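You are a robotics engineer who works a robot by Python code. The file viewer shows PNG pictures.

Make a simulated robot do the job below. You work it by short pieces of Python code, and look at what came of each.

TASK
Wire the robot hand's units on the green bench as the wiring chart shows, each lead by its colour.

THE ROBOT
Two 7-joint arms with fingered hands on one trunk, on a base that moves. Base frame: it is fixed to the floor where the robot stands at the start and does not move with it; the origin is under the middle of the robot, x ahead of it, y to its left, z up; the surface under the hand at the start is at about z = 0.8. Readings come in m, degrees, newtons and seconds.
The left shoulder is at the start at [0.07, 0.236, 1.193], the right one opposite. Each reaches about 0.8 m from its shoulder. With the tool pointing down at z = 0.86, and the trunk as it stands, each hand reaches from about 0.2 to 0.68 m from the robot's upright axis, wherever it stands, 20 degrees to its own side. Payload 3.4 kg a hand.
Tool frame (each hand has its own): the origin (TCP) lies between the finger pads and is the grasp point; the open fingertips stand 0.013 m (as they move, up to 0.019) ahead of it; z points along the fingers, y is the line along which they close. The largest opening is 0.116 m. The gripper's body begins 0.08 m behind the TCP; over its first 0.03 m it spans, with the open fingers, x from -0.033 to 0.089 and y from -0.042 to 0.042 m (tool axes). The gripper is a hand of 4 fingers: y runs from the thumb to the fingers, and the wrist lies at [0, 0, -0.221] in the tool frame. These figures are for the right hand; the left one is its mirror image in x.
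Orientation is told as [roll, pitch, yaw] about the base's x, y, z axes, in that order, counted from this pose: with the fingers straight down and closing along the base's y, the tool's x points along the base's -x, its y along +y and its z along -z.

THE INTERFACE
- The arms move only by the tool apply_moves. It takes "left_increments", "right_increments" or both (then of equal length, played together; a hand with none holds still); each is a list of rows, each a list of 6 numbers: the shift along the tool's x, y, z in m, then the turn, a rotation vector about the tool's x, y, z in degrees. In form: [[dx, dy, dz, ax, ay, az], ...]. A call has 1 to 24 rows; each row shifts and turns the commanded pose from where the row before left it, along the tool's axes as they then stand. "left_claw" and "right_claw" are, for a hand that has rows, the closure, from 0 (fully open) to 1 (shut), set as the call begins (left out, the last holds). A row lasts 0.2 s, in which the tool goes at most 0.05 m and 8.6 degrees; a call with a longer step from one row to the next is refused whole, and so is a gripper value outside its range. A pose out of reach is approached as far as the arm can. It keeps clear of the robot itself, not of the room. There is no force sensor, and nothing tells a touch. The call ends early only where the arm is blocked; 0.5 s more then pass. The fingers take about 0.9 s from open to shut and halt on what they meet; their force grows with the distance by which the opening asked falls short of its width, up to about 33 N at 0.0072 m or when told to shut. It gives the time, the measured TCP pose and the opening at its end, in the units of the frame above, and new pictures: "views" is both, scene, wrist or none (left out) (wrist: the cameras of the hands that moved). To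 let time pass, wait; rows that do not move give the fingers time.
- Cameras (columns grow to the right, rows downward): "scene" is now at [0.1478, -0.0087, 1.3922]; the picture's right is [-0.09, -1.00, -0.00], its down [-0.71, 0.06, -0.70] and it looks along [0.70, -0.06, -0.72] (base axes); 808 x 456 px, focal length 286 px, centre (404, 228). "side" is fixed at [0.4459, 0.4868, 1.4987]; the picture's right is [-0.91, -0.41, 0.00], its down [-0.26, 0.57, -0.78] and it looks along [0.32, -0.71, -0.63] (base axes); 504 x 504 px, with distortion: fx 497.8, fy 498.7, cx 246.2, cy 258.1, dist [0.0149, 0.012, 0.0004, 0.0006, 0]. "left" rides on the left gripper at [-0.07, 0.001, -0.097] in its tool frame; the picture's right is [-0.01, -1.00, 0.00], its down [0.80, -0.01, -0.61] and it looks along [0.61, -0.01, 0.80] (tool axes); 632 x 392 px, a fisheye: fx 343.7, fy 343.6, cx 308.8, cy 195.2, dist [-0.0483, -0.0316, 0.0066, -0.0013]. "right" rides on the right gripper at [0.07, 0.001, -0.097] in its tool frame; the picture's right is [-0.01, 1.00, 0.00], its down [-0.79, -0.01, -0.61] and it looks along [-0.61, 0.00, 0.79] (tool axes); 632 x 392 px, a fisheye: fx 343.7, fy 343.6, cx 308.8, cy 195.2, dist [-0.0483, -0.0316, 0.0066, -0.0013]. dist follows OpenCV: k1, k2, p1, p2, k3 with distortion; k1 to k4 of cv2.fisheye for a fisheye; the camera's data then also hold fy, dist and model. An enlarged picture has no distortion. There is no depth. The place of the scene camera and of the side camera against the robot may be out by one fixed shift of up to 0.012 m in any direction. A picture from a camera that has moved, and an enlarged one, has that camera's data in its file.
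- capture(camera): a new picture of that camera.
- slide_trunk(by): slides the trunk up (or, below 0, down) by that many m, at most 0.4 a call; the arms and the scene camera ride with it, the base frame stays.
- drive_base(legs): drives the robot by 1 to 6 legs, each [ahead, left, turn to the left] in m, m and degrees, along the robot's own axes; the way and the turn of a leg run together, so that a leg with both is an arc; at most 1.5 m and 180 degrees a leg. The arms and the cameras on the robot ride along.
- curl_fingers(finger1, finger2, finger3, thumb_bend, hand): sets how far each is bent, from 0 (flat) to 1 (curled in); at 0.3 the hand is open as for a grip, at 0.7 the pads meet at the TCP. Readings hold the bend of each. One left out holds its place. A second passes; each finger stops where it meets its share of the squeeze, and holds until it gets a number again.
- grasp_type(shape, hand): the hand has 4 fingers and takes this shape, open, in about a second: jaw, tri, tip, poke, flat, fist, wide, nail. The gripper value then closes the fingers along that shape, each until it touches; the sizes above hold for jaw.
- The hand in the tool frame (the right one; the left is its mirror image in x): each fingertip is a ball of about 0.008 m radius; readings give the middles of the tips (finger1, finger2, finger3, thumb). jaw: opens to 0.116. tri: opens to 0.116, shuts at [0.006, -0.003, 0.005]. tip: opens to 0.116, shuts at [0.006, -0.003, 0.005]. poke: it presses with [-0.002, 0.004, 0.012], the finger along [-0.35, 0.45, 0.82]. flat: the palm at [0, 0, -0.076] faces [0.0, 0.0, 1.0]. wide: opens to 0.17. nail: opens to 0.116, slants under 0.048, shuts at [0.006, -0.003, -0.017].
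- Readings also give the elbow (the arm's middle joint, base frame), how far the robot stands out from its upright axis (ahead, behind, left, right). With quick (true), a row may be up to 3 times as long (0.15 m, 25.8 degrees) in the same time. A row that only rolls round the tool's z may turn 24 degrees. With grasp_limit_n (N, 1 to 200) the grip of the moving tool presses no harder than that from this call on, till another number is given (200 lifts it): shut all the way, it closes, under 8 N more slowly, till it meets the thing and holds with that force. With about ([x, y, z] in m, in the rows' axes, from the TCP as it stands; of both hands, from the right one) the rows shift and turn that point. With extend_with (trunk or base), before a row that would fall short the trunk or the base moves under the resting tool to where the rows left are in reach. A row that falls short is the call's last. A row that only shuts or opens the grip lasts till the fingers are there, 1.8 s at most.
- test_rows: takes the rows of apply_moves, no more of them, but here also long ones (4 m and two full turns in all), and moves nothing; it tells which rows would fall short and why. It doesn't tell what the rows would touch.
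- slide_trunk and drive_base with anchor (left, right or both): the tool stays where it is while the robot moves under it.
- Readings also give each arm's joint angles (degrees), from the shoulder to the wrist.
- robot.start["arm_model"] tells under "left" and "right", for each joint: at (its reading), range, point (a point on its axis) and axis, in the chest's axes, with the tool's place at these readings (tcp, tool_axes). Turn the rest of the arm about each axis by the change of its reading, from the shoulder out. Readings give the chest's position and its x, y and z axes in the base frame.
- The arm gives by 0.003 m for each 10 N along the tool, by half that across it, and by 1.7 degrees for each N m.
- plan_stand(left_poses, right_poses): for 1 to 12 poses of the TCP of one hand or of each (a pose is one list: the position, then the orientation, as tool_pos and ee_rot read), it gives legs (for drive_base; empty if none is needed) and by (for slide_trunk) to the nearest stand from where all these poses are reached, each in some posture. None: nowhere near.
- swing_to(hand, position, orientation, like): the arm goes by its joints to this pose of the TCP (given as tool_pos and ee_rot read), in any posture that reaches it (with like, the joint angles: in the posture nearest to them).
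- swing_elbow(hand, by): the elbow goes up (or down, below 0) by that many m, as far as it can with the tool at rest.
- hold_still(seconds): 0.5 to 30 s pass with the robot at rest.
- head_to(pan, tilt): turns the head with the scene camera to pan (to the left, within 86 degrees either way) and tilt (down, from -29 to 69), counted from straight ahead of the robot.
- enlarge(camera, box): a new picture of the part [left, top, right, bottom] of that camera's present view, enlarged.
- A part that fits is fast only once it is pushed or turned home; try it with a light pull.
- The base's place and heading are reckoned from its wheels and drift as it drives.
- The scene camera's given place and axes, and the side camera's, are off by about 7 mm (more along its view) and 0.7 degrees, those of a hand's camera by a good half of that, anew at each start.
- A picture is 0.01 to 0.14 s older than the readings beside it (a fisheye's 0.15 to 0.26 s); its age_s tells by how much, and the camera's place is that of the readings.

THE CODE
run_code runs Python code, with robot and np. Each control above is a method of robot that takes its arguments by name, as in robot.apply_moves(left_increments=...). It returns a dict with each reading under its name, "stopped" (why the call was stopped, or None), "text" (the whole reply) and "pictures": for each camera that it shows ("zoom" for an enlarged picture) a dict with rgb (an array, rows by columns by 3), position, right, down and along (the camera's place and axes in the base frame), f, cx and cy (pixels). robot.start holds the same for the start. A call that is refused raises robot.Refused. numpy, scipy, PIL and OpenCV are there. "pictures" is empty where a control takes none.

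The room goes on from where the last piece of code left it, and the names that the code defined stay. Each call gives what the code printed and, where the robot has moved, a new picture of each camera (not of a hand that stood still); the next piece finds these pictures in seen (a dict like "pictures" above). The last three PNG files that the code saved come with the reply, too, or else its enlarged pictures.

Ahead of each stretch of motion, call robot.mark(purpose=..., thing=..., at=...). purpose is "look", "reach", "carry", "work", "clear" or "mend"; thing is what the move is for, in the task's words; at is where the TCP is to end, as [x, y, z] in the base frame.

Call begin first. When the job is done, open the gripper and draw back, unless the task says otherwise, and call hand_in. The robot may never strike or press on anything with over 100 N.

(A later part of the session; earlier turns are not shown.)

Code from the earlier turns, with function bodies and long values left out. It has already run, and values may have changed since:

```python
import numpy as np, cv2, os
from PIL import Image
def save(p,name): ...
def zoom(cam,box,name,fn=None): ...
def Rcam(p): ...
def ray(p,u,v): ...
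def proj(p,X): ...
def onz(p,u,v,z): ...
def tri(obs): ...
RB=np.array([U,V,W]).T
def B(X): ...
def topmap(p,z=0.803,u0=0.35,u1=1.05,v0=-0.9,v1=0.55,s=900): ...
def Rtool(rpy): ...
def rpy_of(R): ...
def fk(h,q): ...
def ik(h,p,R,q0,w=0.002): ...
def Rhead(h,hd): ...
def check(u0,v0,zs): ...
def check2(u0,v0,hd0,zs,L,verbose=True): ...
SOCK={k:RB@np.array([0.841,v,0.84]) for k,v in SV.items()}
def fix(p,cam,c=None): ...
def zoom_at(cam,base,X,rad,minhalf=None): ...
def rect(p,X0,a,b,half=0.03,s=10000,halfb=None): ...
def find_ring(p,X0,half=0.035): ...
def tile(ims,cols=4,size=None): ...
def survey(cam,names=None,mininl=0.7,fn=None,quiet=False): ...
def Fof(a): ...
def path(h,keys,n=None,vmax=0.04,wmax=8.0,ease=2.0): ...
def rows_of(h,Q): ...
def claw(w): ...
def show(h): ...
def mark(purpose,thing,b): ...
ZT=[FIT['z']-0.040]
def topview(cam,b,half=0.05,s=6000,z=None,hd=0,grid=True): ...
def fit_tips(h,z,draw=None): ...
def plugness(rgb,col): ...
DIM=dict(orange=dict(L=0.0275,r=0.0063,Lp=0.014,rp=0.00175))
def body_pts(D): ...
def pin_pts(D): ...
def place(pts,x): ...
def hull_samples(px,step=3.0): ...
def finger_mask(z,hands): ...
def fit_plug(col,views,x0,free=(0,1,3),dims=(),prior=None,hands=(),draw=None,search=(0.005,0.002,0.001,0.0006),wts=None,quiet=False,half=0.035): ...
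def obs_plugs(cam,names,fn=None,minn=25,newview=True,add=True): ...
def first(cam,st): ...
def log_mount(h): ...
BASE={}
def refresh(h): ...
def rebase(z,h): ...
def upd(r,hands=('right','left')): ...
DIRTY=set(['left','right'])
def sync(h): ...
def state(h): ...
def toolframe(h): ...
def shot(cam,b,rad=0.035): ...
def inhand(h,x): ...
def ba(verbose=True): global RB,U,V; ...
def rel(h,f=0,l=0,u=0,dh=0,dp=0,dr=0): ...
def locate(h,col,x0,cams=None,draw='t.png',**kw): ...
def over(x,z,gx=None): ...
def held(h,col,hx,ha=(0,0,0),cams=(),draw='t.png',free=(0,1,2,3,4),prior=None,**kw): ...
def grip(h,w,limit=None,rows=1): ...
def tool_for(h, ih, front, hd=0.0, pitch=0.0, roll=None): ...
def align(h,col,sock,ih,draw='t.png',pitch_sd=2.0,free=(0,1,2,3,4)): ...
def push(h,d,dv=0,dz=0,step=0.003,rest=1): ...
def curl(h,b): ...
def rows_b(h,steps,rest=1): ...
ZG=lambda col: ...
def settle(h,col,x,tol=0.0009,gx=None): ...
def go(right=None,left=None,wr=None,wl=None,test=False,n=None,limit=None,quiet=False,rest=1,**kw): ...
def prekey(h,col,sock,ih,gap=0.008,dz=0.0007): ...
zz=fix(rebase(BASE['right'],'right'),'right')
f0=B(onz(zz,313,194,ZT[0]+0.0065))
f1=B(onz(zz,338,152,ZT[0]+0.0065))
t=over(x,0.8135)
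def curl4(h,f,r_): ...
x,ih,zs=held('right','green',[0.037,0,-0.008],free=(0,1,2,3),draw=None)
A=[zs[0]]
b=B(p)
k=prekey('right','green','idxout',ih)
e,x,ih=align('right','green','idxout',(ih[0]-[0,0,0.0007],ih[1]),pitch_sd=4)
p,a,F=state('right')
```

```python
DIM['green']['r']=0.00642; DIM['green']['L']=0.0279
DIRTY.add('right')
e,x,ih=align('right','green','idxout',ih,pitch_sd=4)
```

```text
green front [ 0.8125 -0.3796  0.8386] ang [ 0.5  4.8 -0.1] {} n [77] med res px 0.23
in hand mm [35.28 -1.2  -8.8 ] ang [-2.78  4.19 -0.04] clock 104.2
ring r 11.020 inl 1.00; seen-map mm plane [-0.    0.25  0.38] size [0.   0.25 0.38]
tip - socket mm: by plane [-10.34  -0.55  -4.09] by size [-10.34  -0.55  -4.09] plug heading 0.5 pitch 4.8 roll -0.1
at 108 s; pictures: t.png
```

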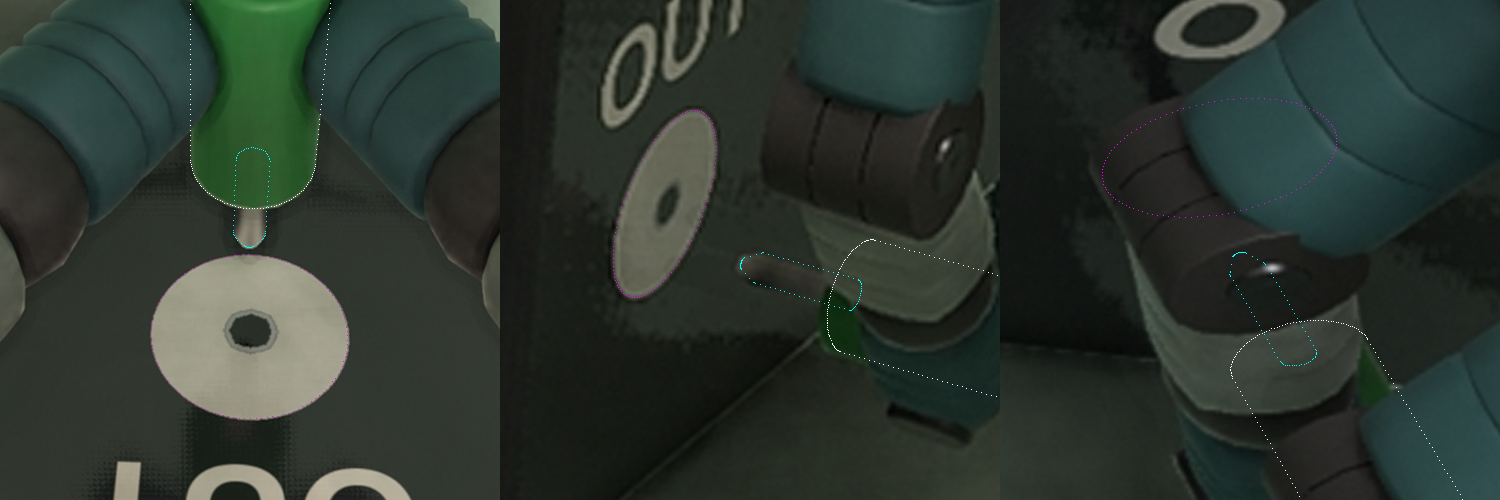

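```python
ih=(np.array([0.0357,-0.0011,-0.0094]),np.array([-2.6,3.8,0]))
k=tool_for('right',ih,B(SOCK['idxout'])+[-0.018,0.00025,0.0004]); print(k)
go(right=[k],vmax=0.004,wmax=2,rest=2)
e,x,ih=align('right','green','idxout',ih,pitch_sd=2)
```

```text
[np.float64(0.7824898553320537), np.float64(-0.3794830195761001), np.float64(0.8485115712972975), np.float64(2.605720890101385), np.float64(-3.7960824283569865), np.float64(-0.17263202494064647)]
right B [ 0.7819 -0.3802  0.847 ] ang [ 2.8  -4.   -0.25] w 0.0023 q [41.2, 93.2, -52.2, 107.6, -92.9, 75.3, 115.3] elbow [ 0.49 -0.49  1.13] chest z 1.1211
   tips [[18.9, 9.3, 5.0], [-18.7, 8.1, 5.3], [-19.2, -7.8, 4.1], [18.8, -7.4, 5.0]]
green front [ 0.8182 -0.3795  0.8401] ang [ 0.2 -0.2 -0.1] {} n [0] med res px 0.00
in hand mm [35.7 -1.1 -9.4] ang [-2.6  3.8 -0. ] clock 109.5
ring r 11.076 inl 1.00; seen-map mm plane [ 0.    0.37 -1.23] size [-0.67  0.35 -0.76]
tip - socket mm: by plane [-4.53 -0.65  0.26] by size [-3.85 -0.63 -0.21] plug heading 0.2 pitch -0.2 roll -0.1
at 110 s; pictures: scene, right, side, t.png
```

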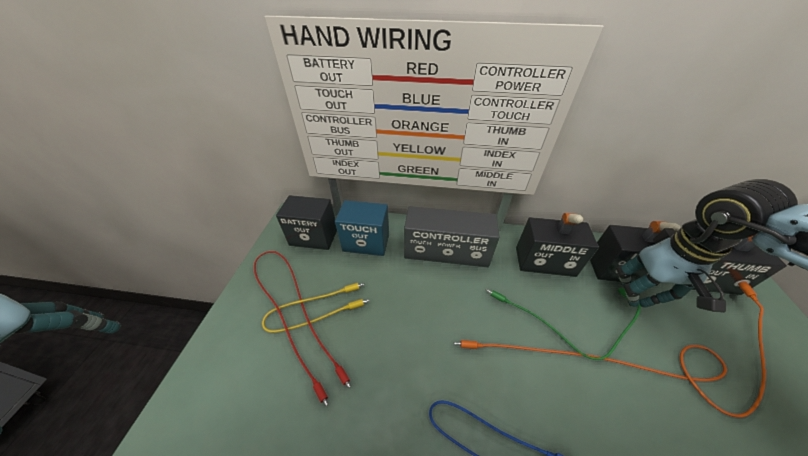

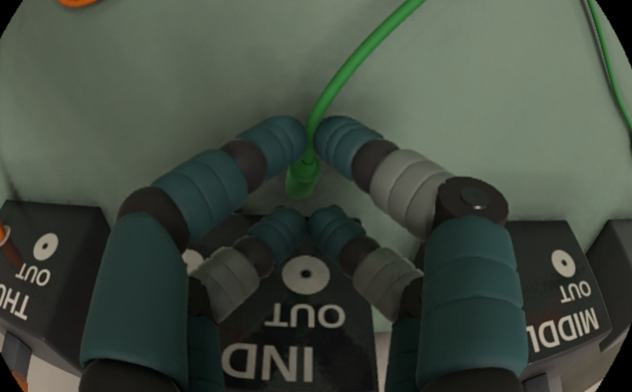

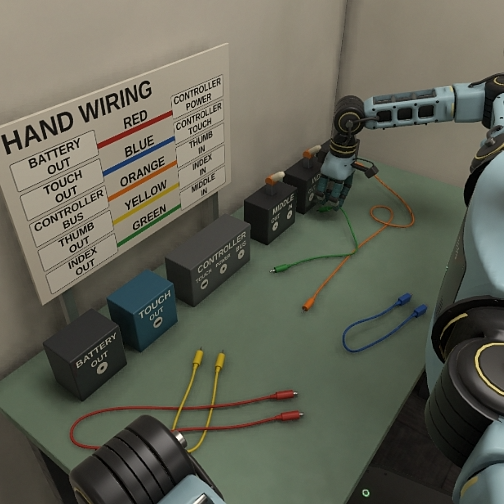

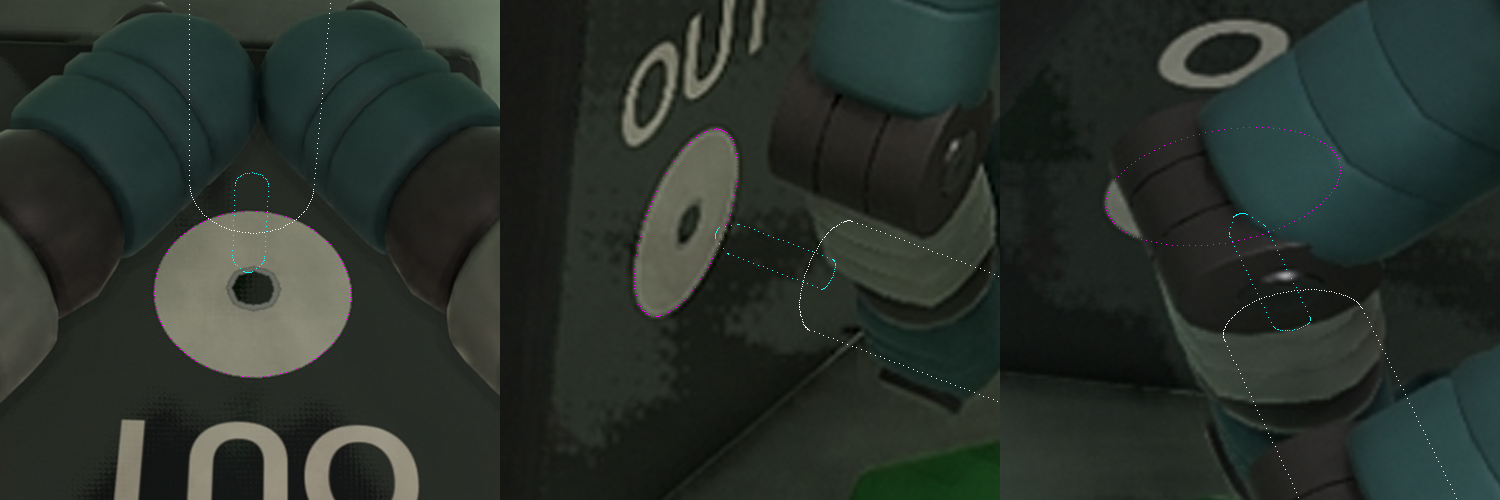

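```python
mark('mend','green lead',[0.755,-0.379,0.8135])
curl('right',0.62)
go(right=[[0.762,-0.380,0.826,2,0,0],[0.752,-0.380,0.8155,1,0,0]],vmax=0.008,rest=2)
p,a,F=state('right'); f0=B(p+F@[0.037,-0.002,-0.008])
x=locate('right','green',[f0[0],f0[1],a[0]-5],free=(0,1,2,3,4),prior={4:5}); print(inhand('right',x))
```

```text
right B [ 0.7819 -0.3802  0.8469] ang [ 2.8  -3.99 -0.24] w 0.0023 q [41.2, 93.2, -52.2, 107.6, -92.9, 75.3, 115.3] elbow [ 0.49 -0.49  1.13] chest z 1.1211
   tips [[18.9, 9.3, 5.0], [-19.0, 20.4, 5.6], [-18.8, -19.0, 4.1], [18.8, -7.4, 5.0]]
right B [ 0.7519 -0.3809  0.8162] ang [ 0.85 -0.05 -0.04] w 0.0022 q [38.0, 94.7, -55.3, 109.6, -92.3, 72.4, 117.8] elbow [ 0.49 -0.5   1.13] chest z 1.1211
   tips [[18.9, 9.3, 5.0], [-19.0, 20.4, 5.6], [-18.8, -19.0, 4.1], [18.8, -7.4, 5.0]]
green front [ 0.7878 -0.3838  0.8071] ang [-5.9 -0.1  0. ] {} n [140] med res px 0.26
(array([ 0.0359, -0.0035, -0.0092]), array([-6.7387, -0.0109,  0.0363]))
at 113 s; pictures: scene, right, side, t.png
```

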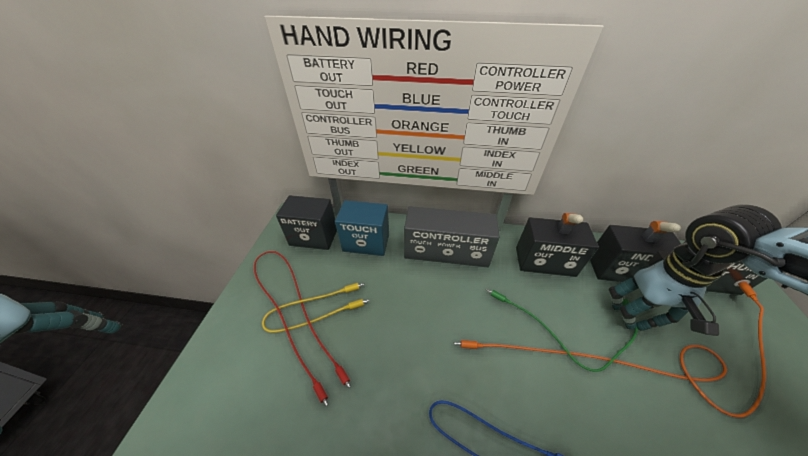

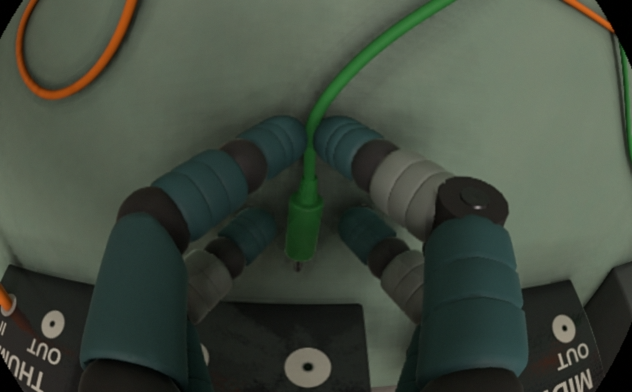

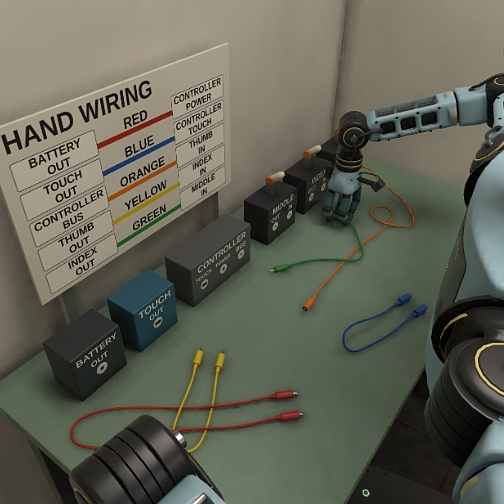

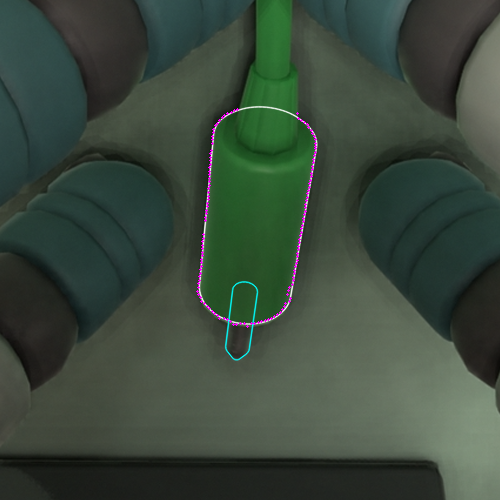

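```python
go(right=[rel('right',0,-0.0008,-0.0028,-2)],vmax=0.004,rest=0,quiet=True)
z0=B(state('right')[0])[2]
curl('right',0.685)
x,ih,zs=held('right','green',[0.036,-0.002,-0.008],[-5,0,0],free=(0,1,2,3),draw=None); A=[zs[0]]; h0=ih
go(right=[rel('right',0,0,0.016)],vmax=0.006,rest=1)
x,ih,zs=held('right','green',h0[0],h0[1],draw=None,prior={4:3}); A.append(zs[0])
upd(robot.hold_still(seconds=2)); show('right')
x,ih,zs=held('right','green',h0[0],h0[1],draw='t.png',prior={4:3}); A.append(zs[0])
Image.fromarray(tile([np.asarray(z['rgb']).astype(np.uint8) for z in A],3,(500,500))).save('t2.png')
```

```text
right B [ 0.7521 -0.3814  0.8166] ang [-1.02  0.05 -0.12] w 0.0012 q [37.9, 94.6, -55.3, 109.3, -92.4, 72.6, 119.6] elbow [ 0.48 -0.5   1.13] chest z 1.1211
   tips [[18.7, 16.6, 6.9], [-19.2, 12.1, 5.1], [-19.6, -10.0, 6.4], [18.6, 1.1, 6.6]]
green front [ 0.7874 -0.386   0.8079] ang [-12.9   0.   -0.1] {} n [62] med res px 0.28
in hand mm [35.39 -3.89 -8.68] ang [-11.85   0.01   0.  ] clock 115.0
right B [ 0.7525 -0.3805  0.8304] ang [-1.12  0.09  0.02] w 0.001 q [38.7, 95.6, -54.1, 110.1, -91.1, 74.2, 119.5] elbow [ 0.48 -0.5   1.14] chest z 1.1217
   tips [[19.3, 18.4, 7.0], [-19.2, 11.6, 5.6], [-18.9, -11.0, 4.0], [18.9, 2.2, 8.8]]
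green front [ 0.8097 -0.3872  0.7789] ang [-22.2   0.6   0. ] {} n [38] med res px 0.91
in hand mm [ 57.41  -5.6  -51.42] ang [-21.05   0.55   0.02] clock 116.5
right B [ 0.7528 -0.3806  0.8304] ang [-1.11  0.09  0.01] w 0.001 q [38.7, 95.6, -54.1, 110.1, -91.1, 74.2, 119.5] elbow [ 0.48 -0.5   1.13] chest z 1.1217
   tips [[19.3, 18.4, 7.0], [-19.2, 11.6, 5.6], [-19.3, -10.9, 5.0], [18.9, 2.2, 8.8]]
green front [ 1.2637 -0.3601  0.1444] ang [-13.9   0.1  -0. ] {} n [0] med res px 0.00
in hand mm [ 511.54   30.25 -685.14] ang [-12.78   0.02   0.01] clock 118.5
at 118 s; pictures: scene, right, side, t.png, t2.png
```

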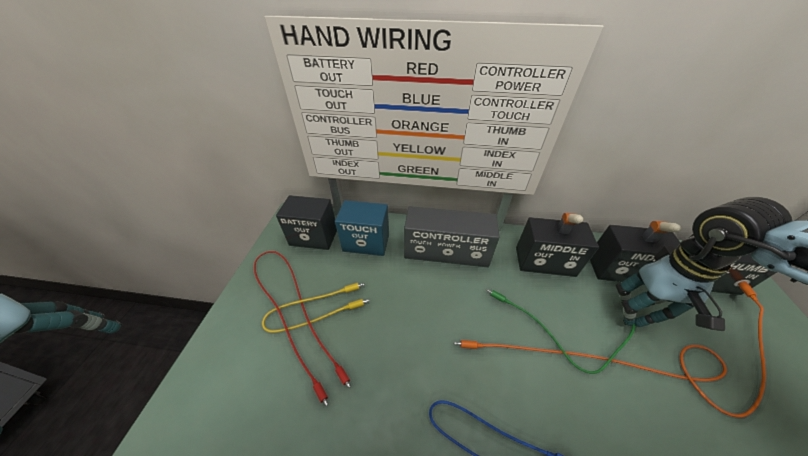

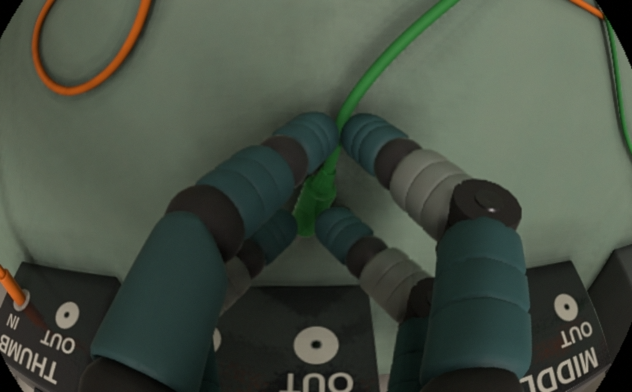

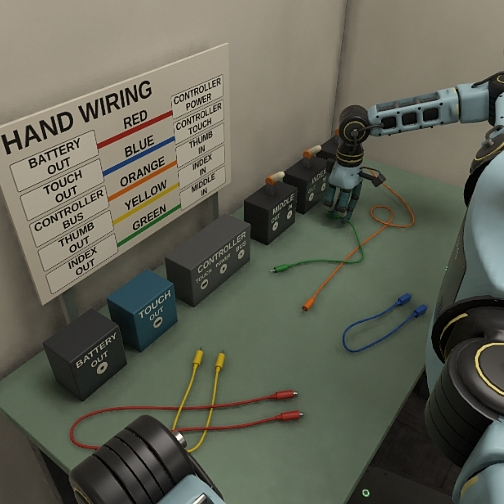

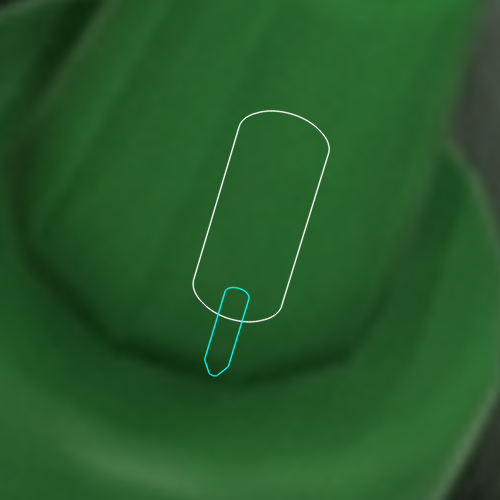

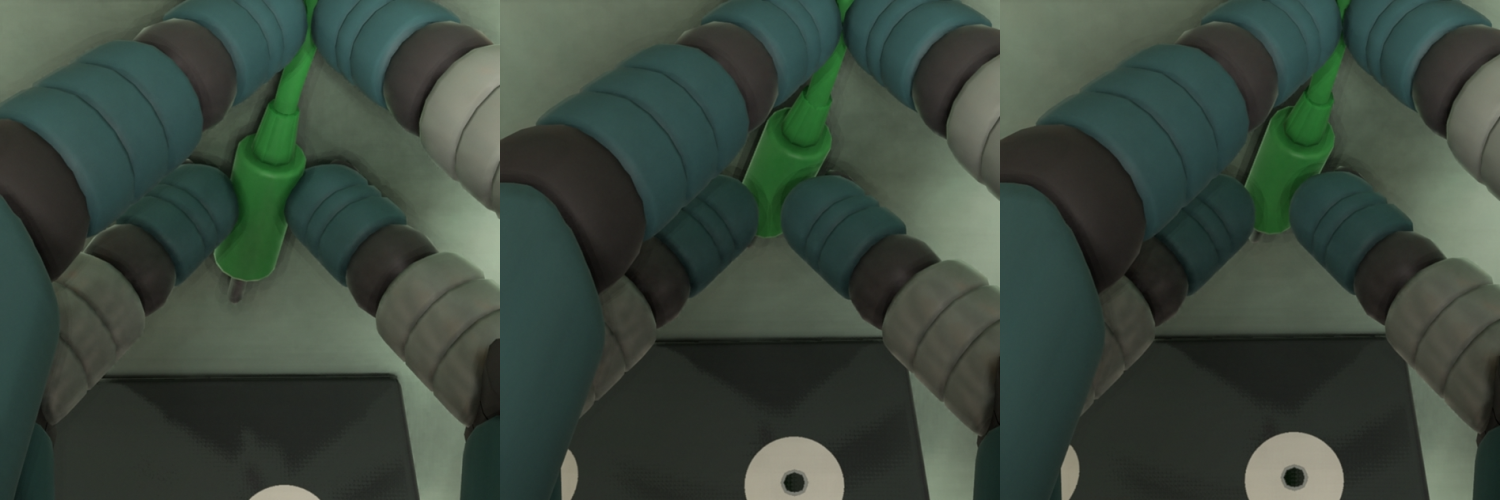

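```python
go(right=[rel('right',0,0,0.004)],wr=0.021,vmax=0.004,n=3,rest=2)
p,a,F=state('right'); f0=B(p+F@[0.035,-0.005,-0.026])
x=locate('right','green',[f0[0],f0[1],a[0]-20]); print(inhand('right',x))
```

```text
right B [ 0.7528 -0.3805  0.833 ] ang [-1.06  0.07  0.01] w 0.0223 q [38.9, 95.9, -53.8, 110.3, -90.7, 74.7, 119.5] elbow [ 0.48 -0.49  1.14] chest z 1.1217
   tips [[19.0, 17.7, 4.8], [-19.6, 18.7, 4.7], [-18.8, -17.8, 5.0], [19.0, -19.3, 4.0]]
green front [ 0.7871 -0.3872  0.8079] ang [-24.9   0.    0. ] {} n [156] med res px 0.53
(array([ 0.0345, -0.0061, -0.025 ]), array([-23.865 ,  -0.0645,   0.019 ]))
at 120 s; pictures: scene, right, side, t.png
```

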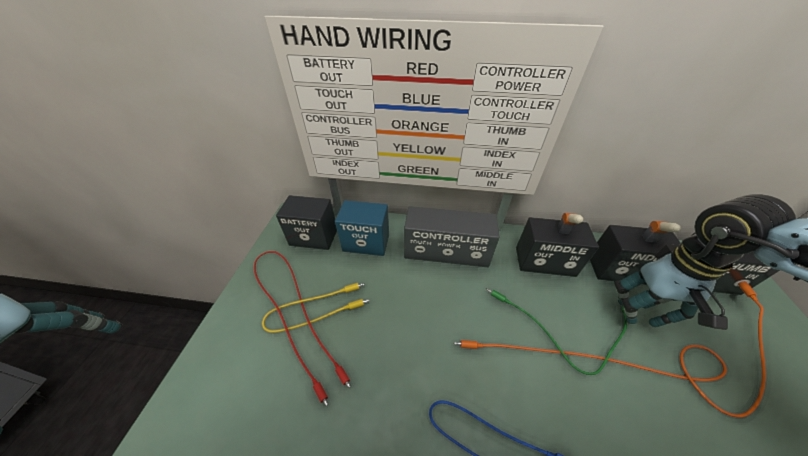

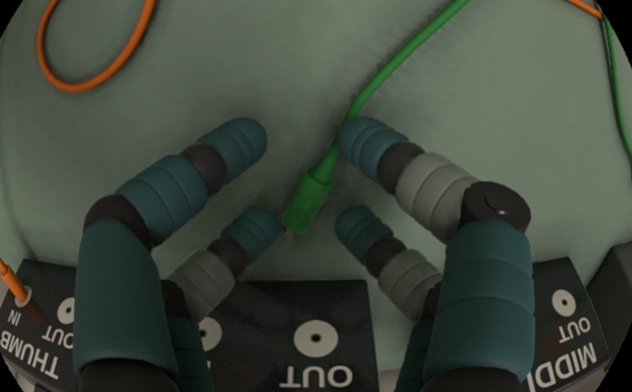

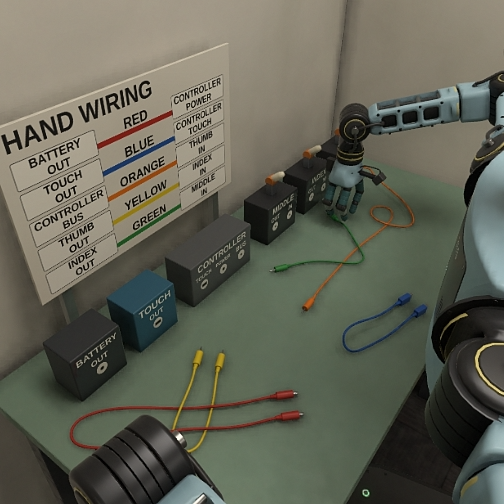

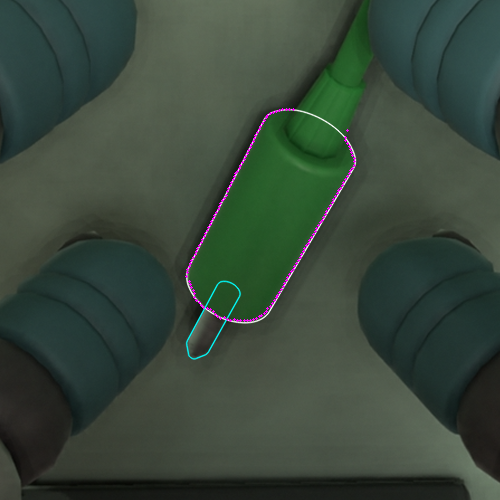

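```python
def at_neck(x,z,back=0.0335,dh=0):
    F=Fof([x[3],0,0]); g=RB@x[:3]-F[:,0]*back; F2=Fof([x[3]+dh,0,0]); b=B(g-F2[:,0]*0.019); return [b[0],b[1],z,x[3]+dh]
t=at_neck(x,0.8132,dh=-3)
go(right=[[t[0],t[1],0.829,t[3]],t],vmax=0.008,rest=2)
x,ih=settle('right','green',x); zc=B(state('right')[0])[2]
curl('right',0.70)
x,ih,zs=held('right','green',ih[0]-[0,0,0.001],ih[1],free=(0,1,2,3),draw=None); A=[zs[0]]; h0=ih
go(right=[rel('right',0,0,0.016)],vmax=0.006,rest=1)
x,ih,zs=held('right','green',h0[0],h0[1],draw=None,prior={4:5}); A.append(zs[0])
upd(robot.hold_still(seconds=1)); show('right')
x,ih,zs=held('right','green',h0[0],h0[1],draw='t.png',prior={4:5}); A.append(zs[0])
Image.fromarray(tile([np.asarray(z['rgb']).astype(np.uint8) for z in A],3,(500,500))).save('t2.png')
```

```text
right B [ 0.7398 -0.3647  0.8141] ang [-27.8    0.04  -0.13] w 0.022 q [36.6, 95.5, -55.0, 113.8, -93.4, 71.7, 150.4] elbow [ 0.48 -0.5   1.13] chest z 1.1217
   tips [[19.0, 17.7, 4.8], [-19.6, 18.7, 4.7], [-18.8, -17.8, 5.0], [19.0, -19.3, 4.0]]
green front [ 0.7867 -0.3874  0.8065] ang [-25.1   0.    0. ] {} n [139] med res px 0.26
in hand [52.1   1.9  -7.55] [ 2.7  -0.04  0.13]
right B [ 0.7394 -0.3627  0.8147] ang [-27.76  -0.04  -0.15] w 0.022 q [36.6, 95.5, -55.0, 114.0, -93.5, 71.6, 150.6] elbow [ 0.48 -0.5   1.13] chest z 1.1217
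   tips [[19.0, 17.7, 4.8], [-19.7, 10.9, 3.9], [-19.8, -9.4, 5.1], [19.0, -19.3, 4.0]]
green front [ 0.7871 -0.3894  0.8071] ang [-27.7  -0.1  -0. ] {} n [89] med res px 0.28
in hand mm [54.7  -1.39 -7.65] ang [ 0.06 -0.04  0.13] clock 123.9
right B [ 0.7401 -0.3637  0.8297] ang [-27.81   0.01  -0.17] w 0.022 q [37.6, 96.7, -53.7, 114.7, -91.9, 73.5, 150.2] elbow [ 0.48 -0.49  1.14] chest z 1.1217
   tips [[19.0, 17.7, 4.8], [-19.5, 4.8, 3.1], [-19.8, -9.4, 5.1], [19.0, -19.3, 4.0]]
green front [ 0.742  -0.3692  0.829 ] ang [-23.4  -2.1  -0. ] {} n [37] med res px 0.21
in hand mm [ 4.31 -3.91 -0.71] ang [ 4.44 -2.13  0.13] clock 126.5
right B [ 0.7404 -0.3635  0.8297] ang [-27.81   0.08  -0.17] w 0.022 q [37.6, 96.6, -53.6, 114.7, -91.9, 73.6, 150.2] elbow [ 0.48 -0.49  1.14] chest z 1.1217
   tips [[19.0, 17.7, 4.8], [-19.5, 4.8, 3.1], [-19.8, -9.4, 5.1], [19.0, -19.3, 4.0]]
green front [ 0.6849 -0.3388  0.908 ] ang [-24.1   0.   -0. ] {} n [7] med res px 0.10
in hand mm [-60.77  -4.33  78.19] ang [ 3.7  -0.06  0.12] clock 127.5
at 128 s; pictures: scene, right, side, t.png, t2.png
```

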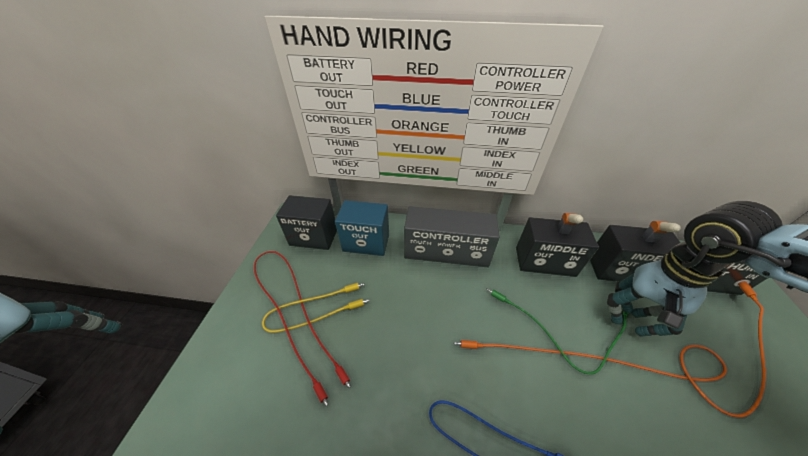

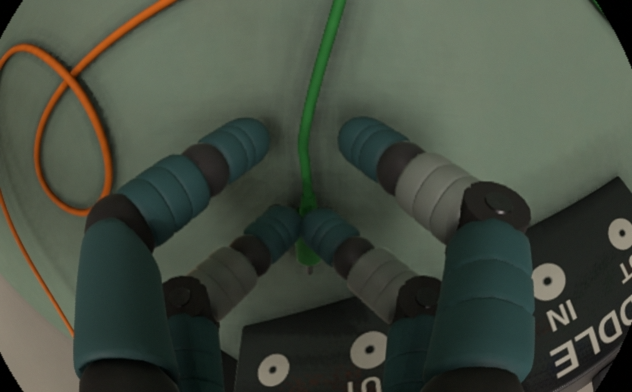

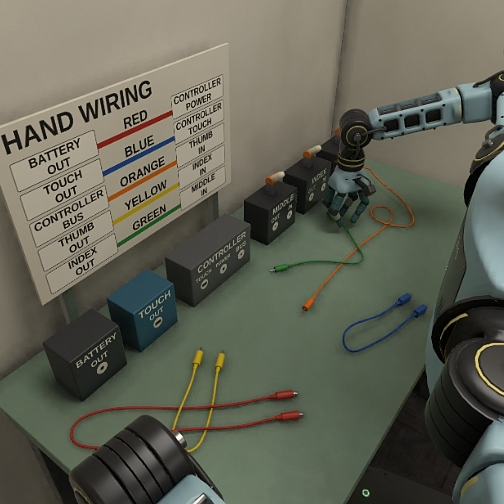

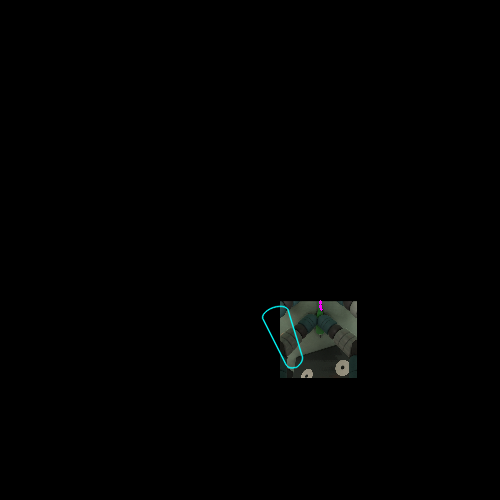

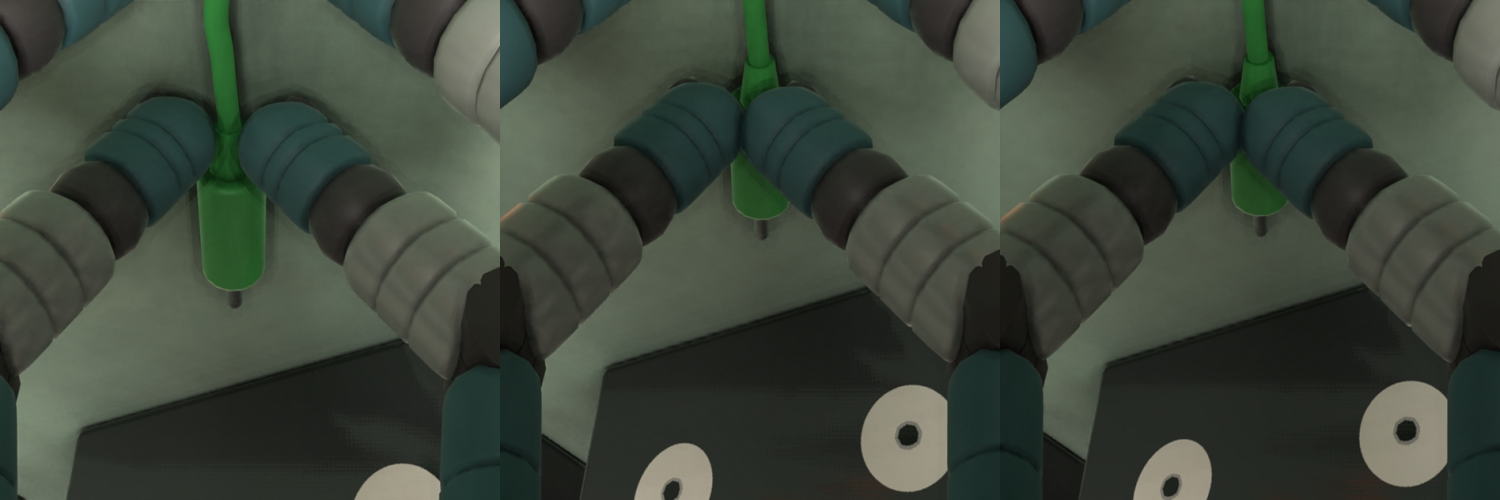

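```python
r=upd(robot.grasp_type(shape='nail',hand='right'))
x=locate('right','green',[0.7871,-0.389,-26]); print(inhand('right',x))
t=over(x,0.7925,gx=0.037)
go(right=[[t[0],t[1],0.826,t[3]],[t[0],t[1],0.8245,t[3]]],wr=0.022,vmax=0.006,n=4,rest=0,quiet=True)
go(right=[t],vmax=0.012,rest=2)
x,ih=settle('right','green',x)
```

```text
green front [ 0.7879 -0.3883  0.8079] ang [-28.   0.   0.] {} n [147] med res px 0.25
(array([ 0.0536,  0.0002, -0.0217]), array([-0.1499, -0.0793,  0.1743]))
right B [ 0.7558 -0.3712  0.7927] ang [-27.79  -0.21   0.  ] w 0.0221 q [35.1, 91.4, -55.1, 108.4, -95.5, 70.6, 148.4] elbow [ 0.49 -0.49  1.12] chest z 1.1217
   tips [[18.2, 19.1, -18.2], [-19.1, 18.6, -18.0], [-19.5, -19.4, -19.0], [18.7, -19.2, -17.2]]
green front [ 0.7885 -0.3888  0.8063] ang [-28.   0.   0.] {} n [122] med res px 0.27
in hand [37.16 -0.34 13.49] [-0.21  0.21 -0.  ]
at 132 s; pictures: scene, right, side, t.png
```

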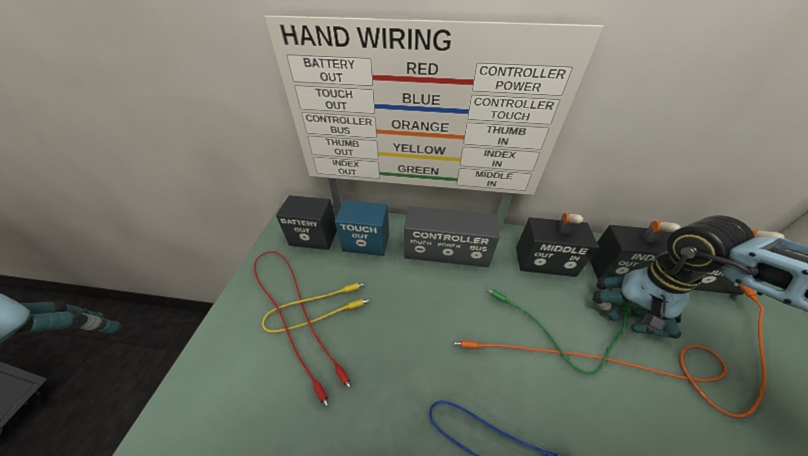

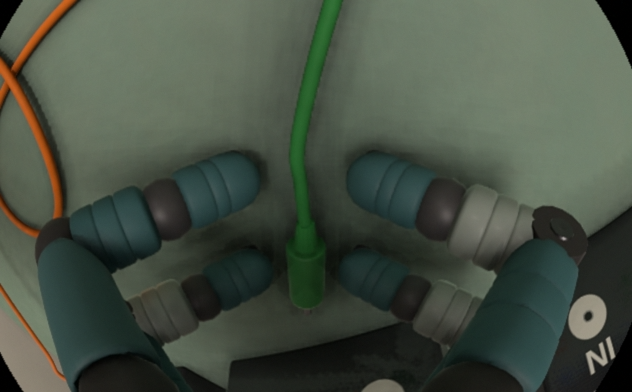

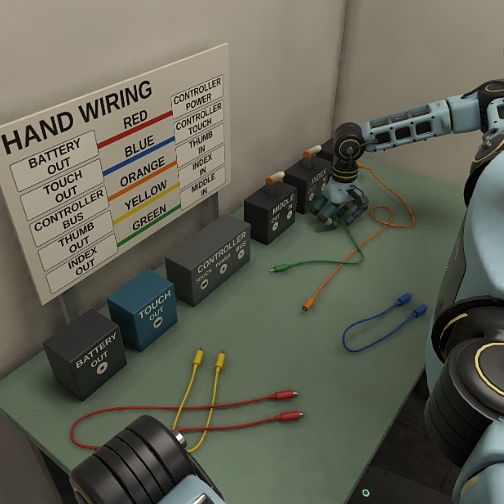

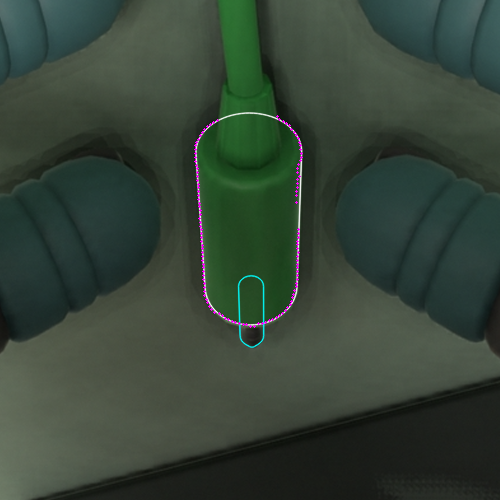

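```python
go(right=[rel('right',0,0,-0.0016)],vmax=0.004,rest=0,quiet=True)
grip('right',0.0055,rows=4)
x,ih,zs=held('right','green',[0.037,0,0.017],[0,0,0],free=(0,1,2,3),draw=None); A=[zs[0]]; h0=ih
go(right=[rel('right',0,0,0.014)],vmax=0.006,rest=1)
x,ih,zs=held('right','green',h0[0],h0[1],draw=None,prior={4:5}); A.append(zs[0])
upd(robot.hold_still(seconds=1)); show('right')
x,ih,zs=held('right','green',h0[0],h0[1],draw='t.png',prior={4:5}); A.append(zs[0])
Image.fromarray(tile([np.asarray(z['rgb']).astype(np.uint8) for z in A],3,(500,500))).save('t2.png')
```

```text
right B [ 0.755  -0.3701  0.7915] ang [-27.77  -0.28  -0.02] w 0.0046 q [35.0, 91.2, -55.1, 108.4, -95.9, 70.5, 148.6] elbow [ 0.49 -0.49  1.12] chest z 1.1218
   tips [[19.0, 6.7, -19.9], [-19.4, 11.4, -17.3], [-19.4, -12.1, -17.3], [19.3, -7.9, -18.6]]
green front [ 0.7883 -0.3885  0.8068] ang [-28.6  -0.3  -0. ] {} n [66] med res px 0.36
in hand mm [38.09 -0.78 15.12] ang [-0.84  0.   -0.  ] clock 134.1
right B [ 0.7547 -0.3701  0.8051] ang [-27.78  -0.16  -0.  ] w 0.0063 q [35.8, 92.4, -54.1, 109.4, -94.5, 72.0, 148.4] elbow [ 0.49 -0.49  1.12] chest z 1.1217
   tips [[18.6, 10.1, -18.2], [-19.4, 11.4, -17.3], [-19.4, -12.1, -17.3], [18.4, -11.4, -17.4]]
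green front [ 0.7878 -0.3873  0.8182] ang [-25.3   2.2  -0. ] {} n [70] med res px 0.26
in hand mm [37.3   0.2  12.99] ang [2.45 2.35 0.01] clock 135.9
right B [ 0.7547 -0.3702  0.805 ] ang [-27.79  -0.16  -0.01] w 0.006 q [35.8, 92.4, -54.1, 109.4, -94.5, 72.0, 148.4] elbow [ 0.49 -0.49  1.12] chest z 1.1217
   tips [[18.6, 10.1, -18.2], [-19.4, 11.4, -17.3], [-19.4, -10.9, -17.0], [18.4, -11.0, -18.4]]
green front [ 0.7872 -0.3871  0.8186] ang [-25.8   3.1  -0. ] {} n [64] med res px 0.30
in hand mm [36.68  0.21 13.4 ] ang [2.   3.22 0.  ] clock 137.1
at 137 s; pictures: scene, right, side, t.png, t2.png
```

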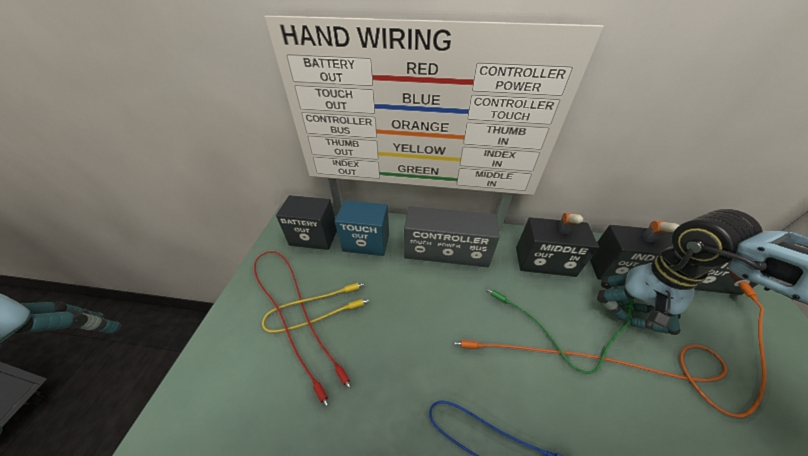

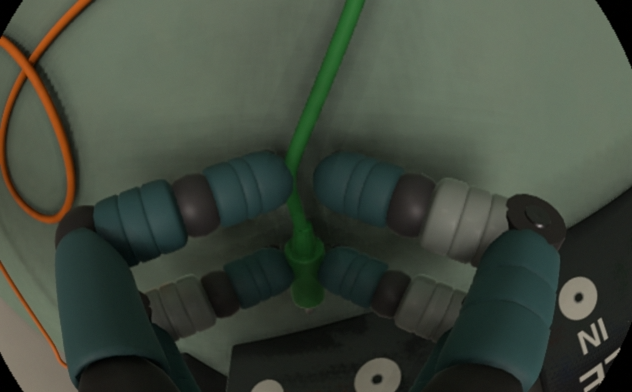

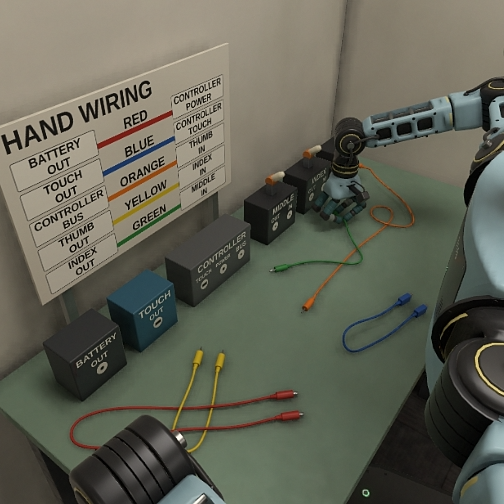

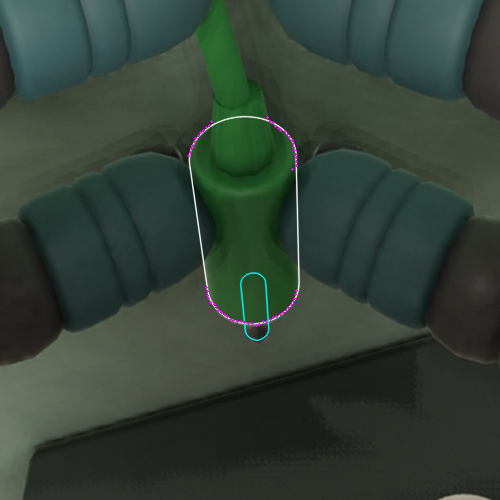

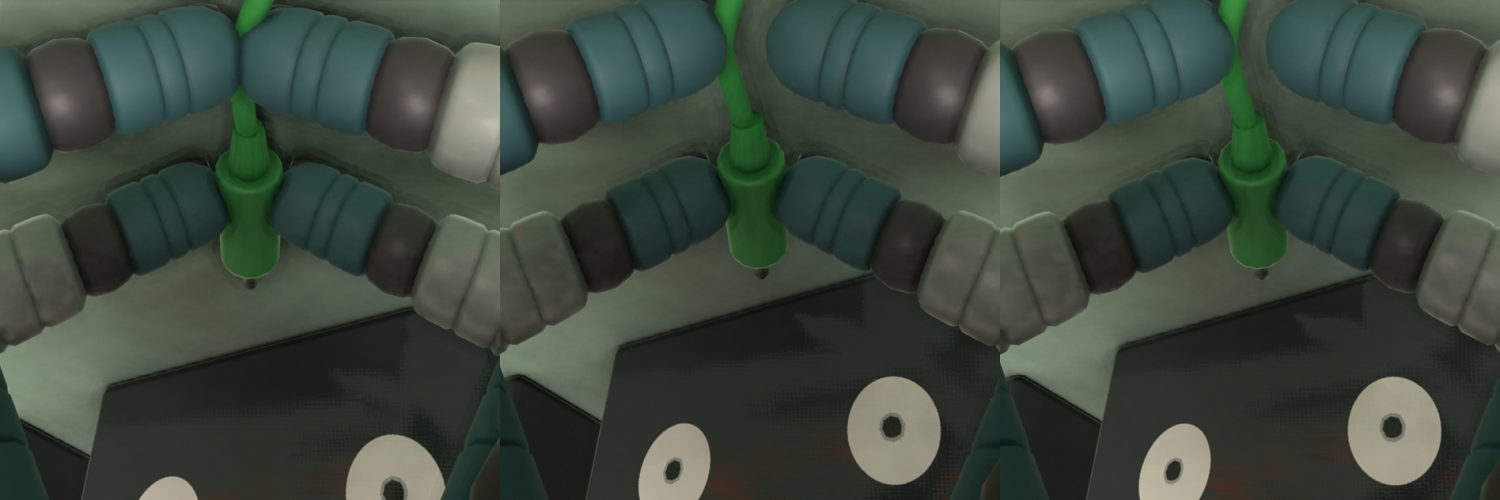

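```python
k=tool_for('right',(ih[0],np.array([ih[1][0],2.5,0])),B(SOCK['idxout'])-[0.014+0.007,0,0]); print(k)
mark('carry','green lead',k)
go(right=[[0.768,-0.377,k[2]-0.001,-8,-2],k],vmax=0.010,wmax=6,rest=2)
e,x,ih=align('right','green','idxout',ih,pitch_sd=3)
```

```text
[np.float64(0.7796993546252422), np.float64(-0.37814245103365157), np.float64(0.8261130543100874), np.float64(-1.99800349261747), np.float64(-2.4984820328868715), np.float64(0.0871340596652344)]
right B [ 0.7802 -0.3789  0.826 ] ang [-1.93 -2.44 -0.03] w 0.0059 q [37.5, 90.9, -51.0, 105.9, -94.3, 74.7, 120.1] elbow [ 0.5  -0.49  1.12] chest z 1.1217
   tips [[18.6, 10.1, -18.2], [-19.4, 11.3, -17.0], [-19.4, -10.9, -17.0], [17.7, -11.0, -18.1]]
green front [ 0.8165 -0.3795  0.8407] ang [ 0.6  1.2 -0.1] {} n [65] med res px 0.43
in hand mm [36.89  0.53 13.12] ang [2.57 3.63 0.03] clock 139.2
ring r 11.036 inl 0.81; seen-map mm plane [ 0.    0.22 -0.16] size [-0.2   0.23 -0.05]
tip - socket mm: by plane [-6.28 -0.4  -0.52] by size [-6.08 -0.41 -0.63] plug heading 0.6 pitch 1.2 roll -0.1
at 139 s; pictures: scene, right, side, t.png
```

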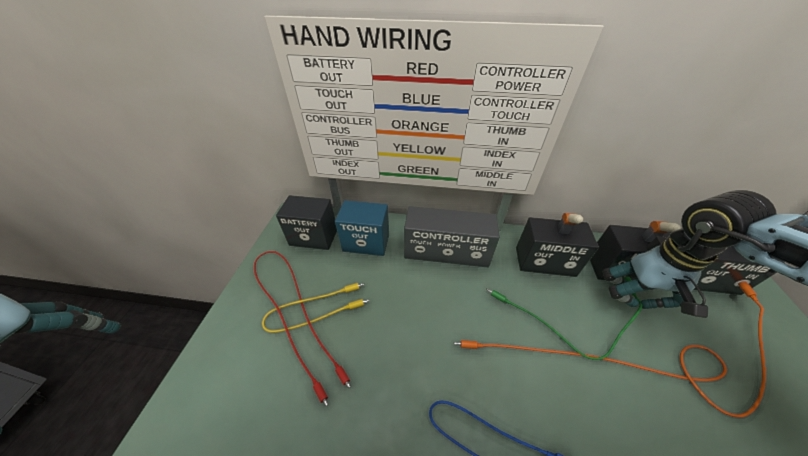

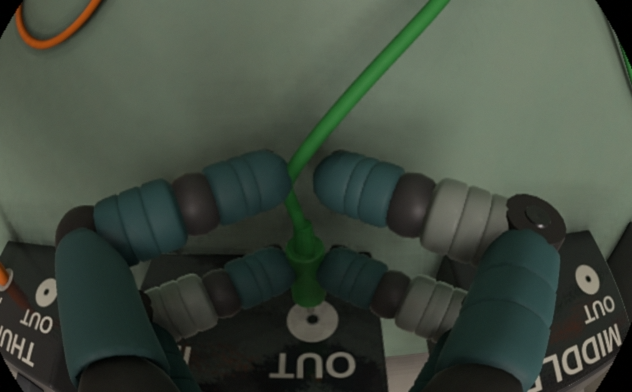

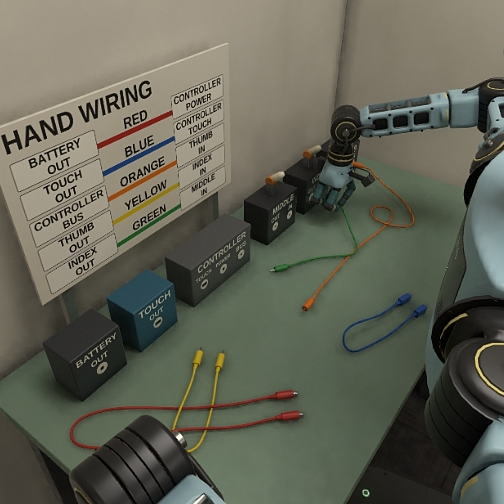

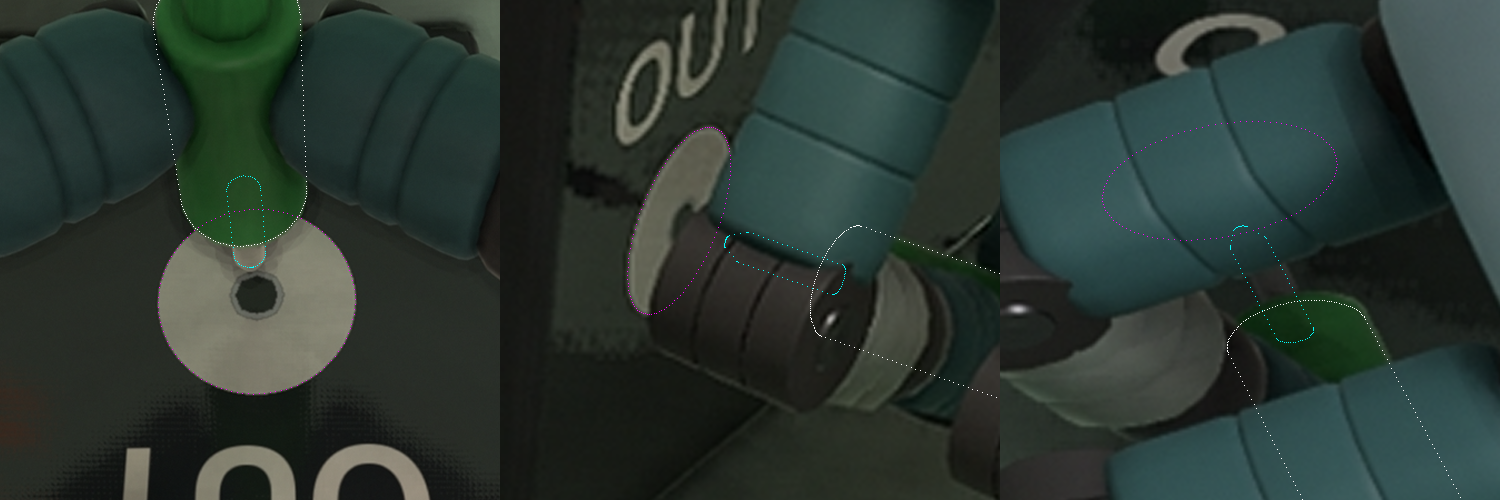

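```python
mark('work','green lead',[0.80,-0.379,0.826])
push('right',0.014,dv=0.0005,dz=0.0002,step=0.0035,rest=2)
e,x,ih=align('right','green','idxout',ih,pitch_sd=3)
```

```text
right B [ 0.7936 -0.3774  0.8269] ang [-1.93 -2.42 -0.11] w 0.0055 q [38.5, 87.3, -49.9, 102.5, -95.8, 77.2, 119.3] elbow [ 0.51 -0.49  1.11] chest z 1.1213
   tips [[18.6, 10.1, -18.2], [-19.4, 11.3, -17.0], [-19.1, -11.1, -18.5], [17.9, -10.9, -17.5]]
   moved mm [13.42  1.41  0.89]
green front [ 0.8298 -0.3787  0.8413] ang [ 0.4  1.  -0.2] {} n [66] med res px 0.26
in hand mm [36.8  -0.06 12.81] ang [2.3  3.41 0.02] clock 140.9
ring r 11.072 inl 0.61; seen-map mm plane [ 0.    0.59 -0.04] size [-0.56  0.62  0.31]
tip - socket mm: by plane [ 7.06  0.02 -0.03] by size [ 7.61 -0.01 -0.38] plug heading 0.4 pitch 1.0 roll -0.2
at 141 s; pictures: scene, right, side, t.png
```

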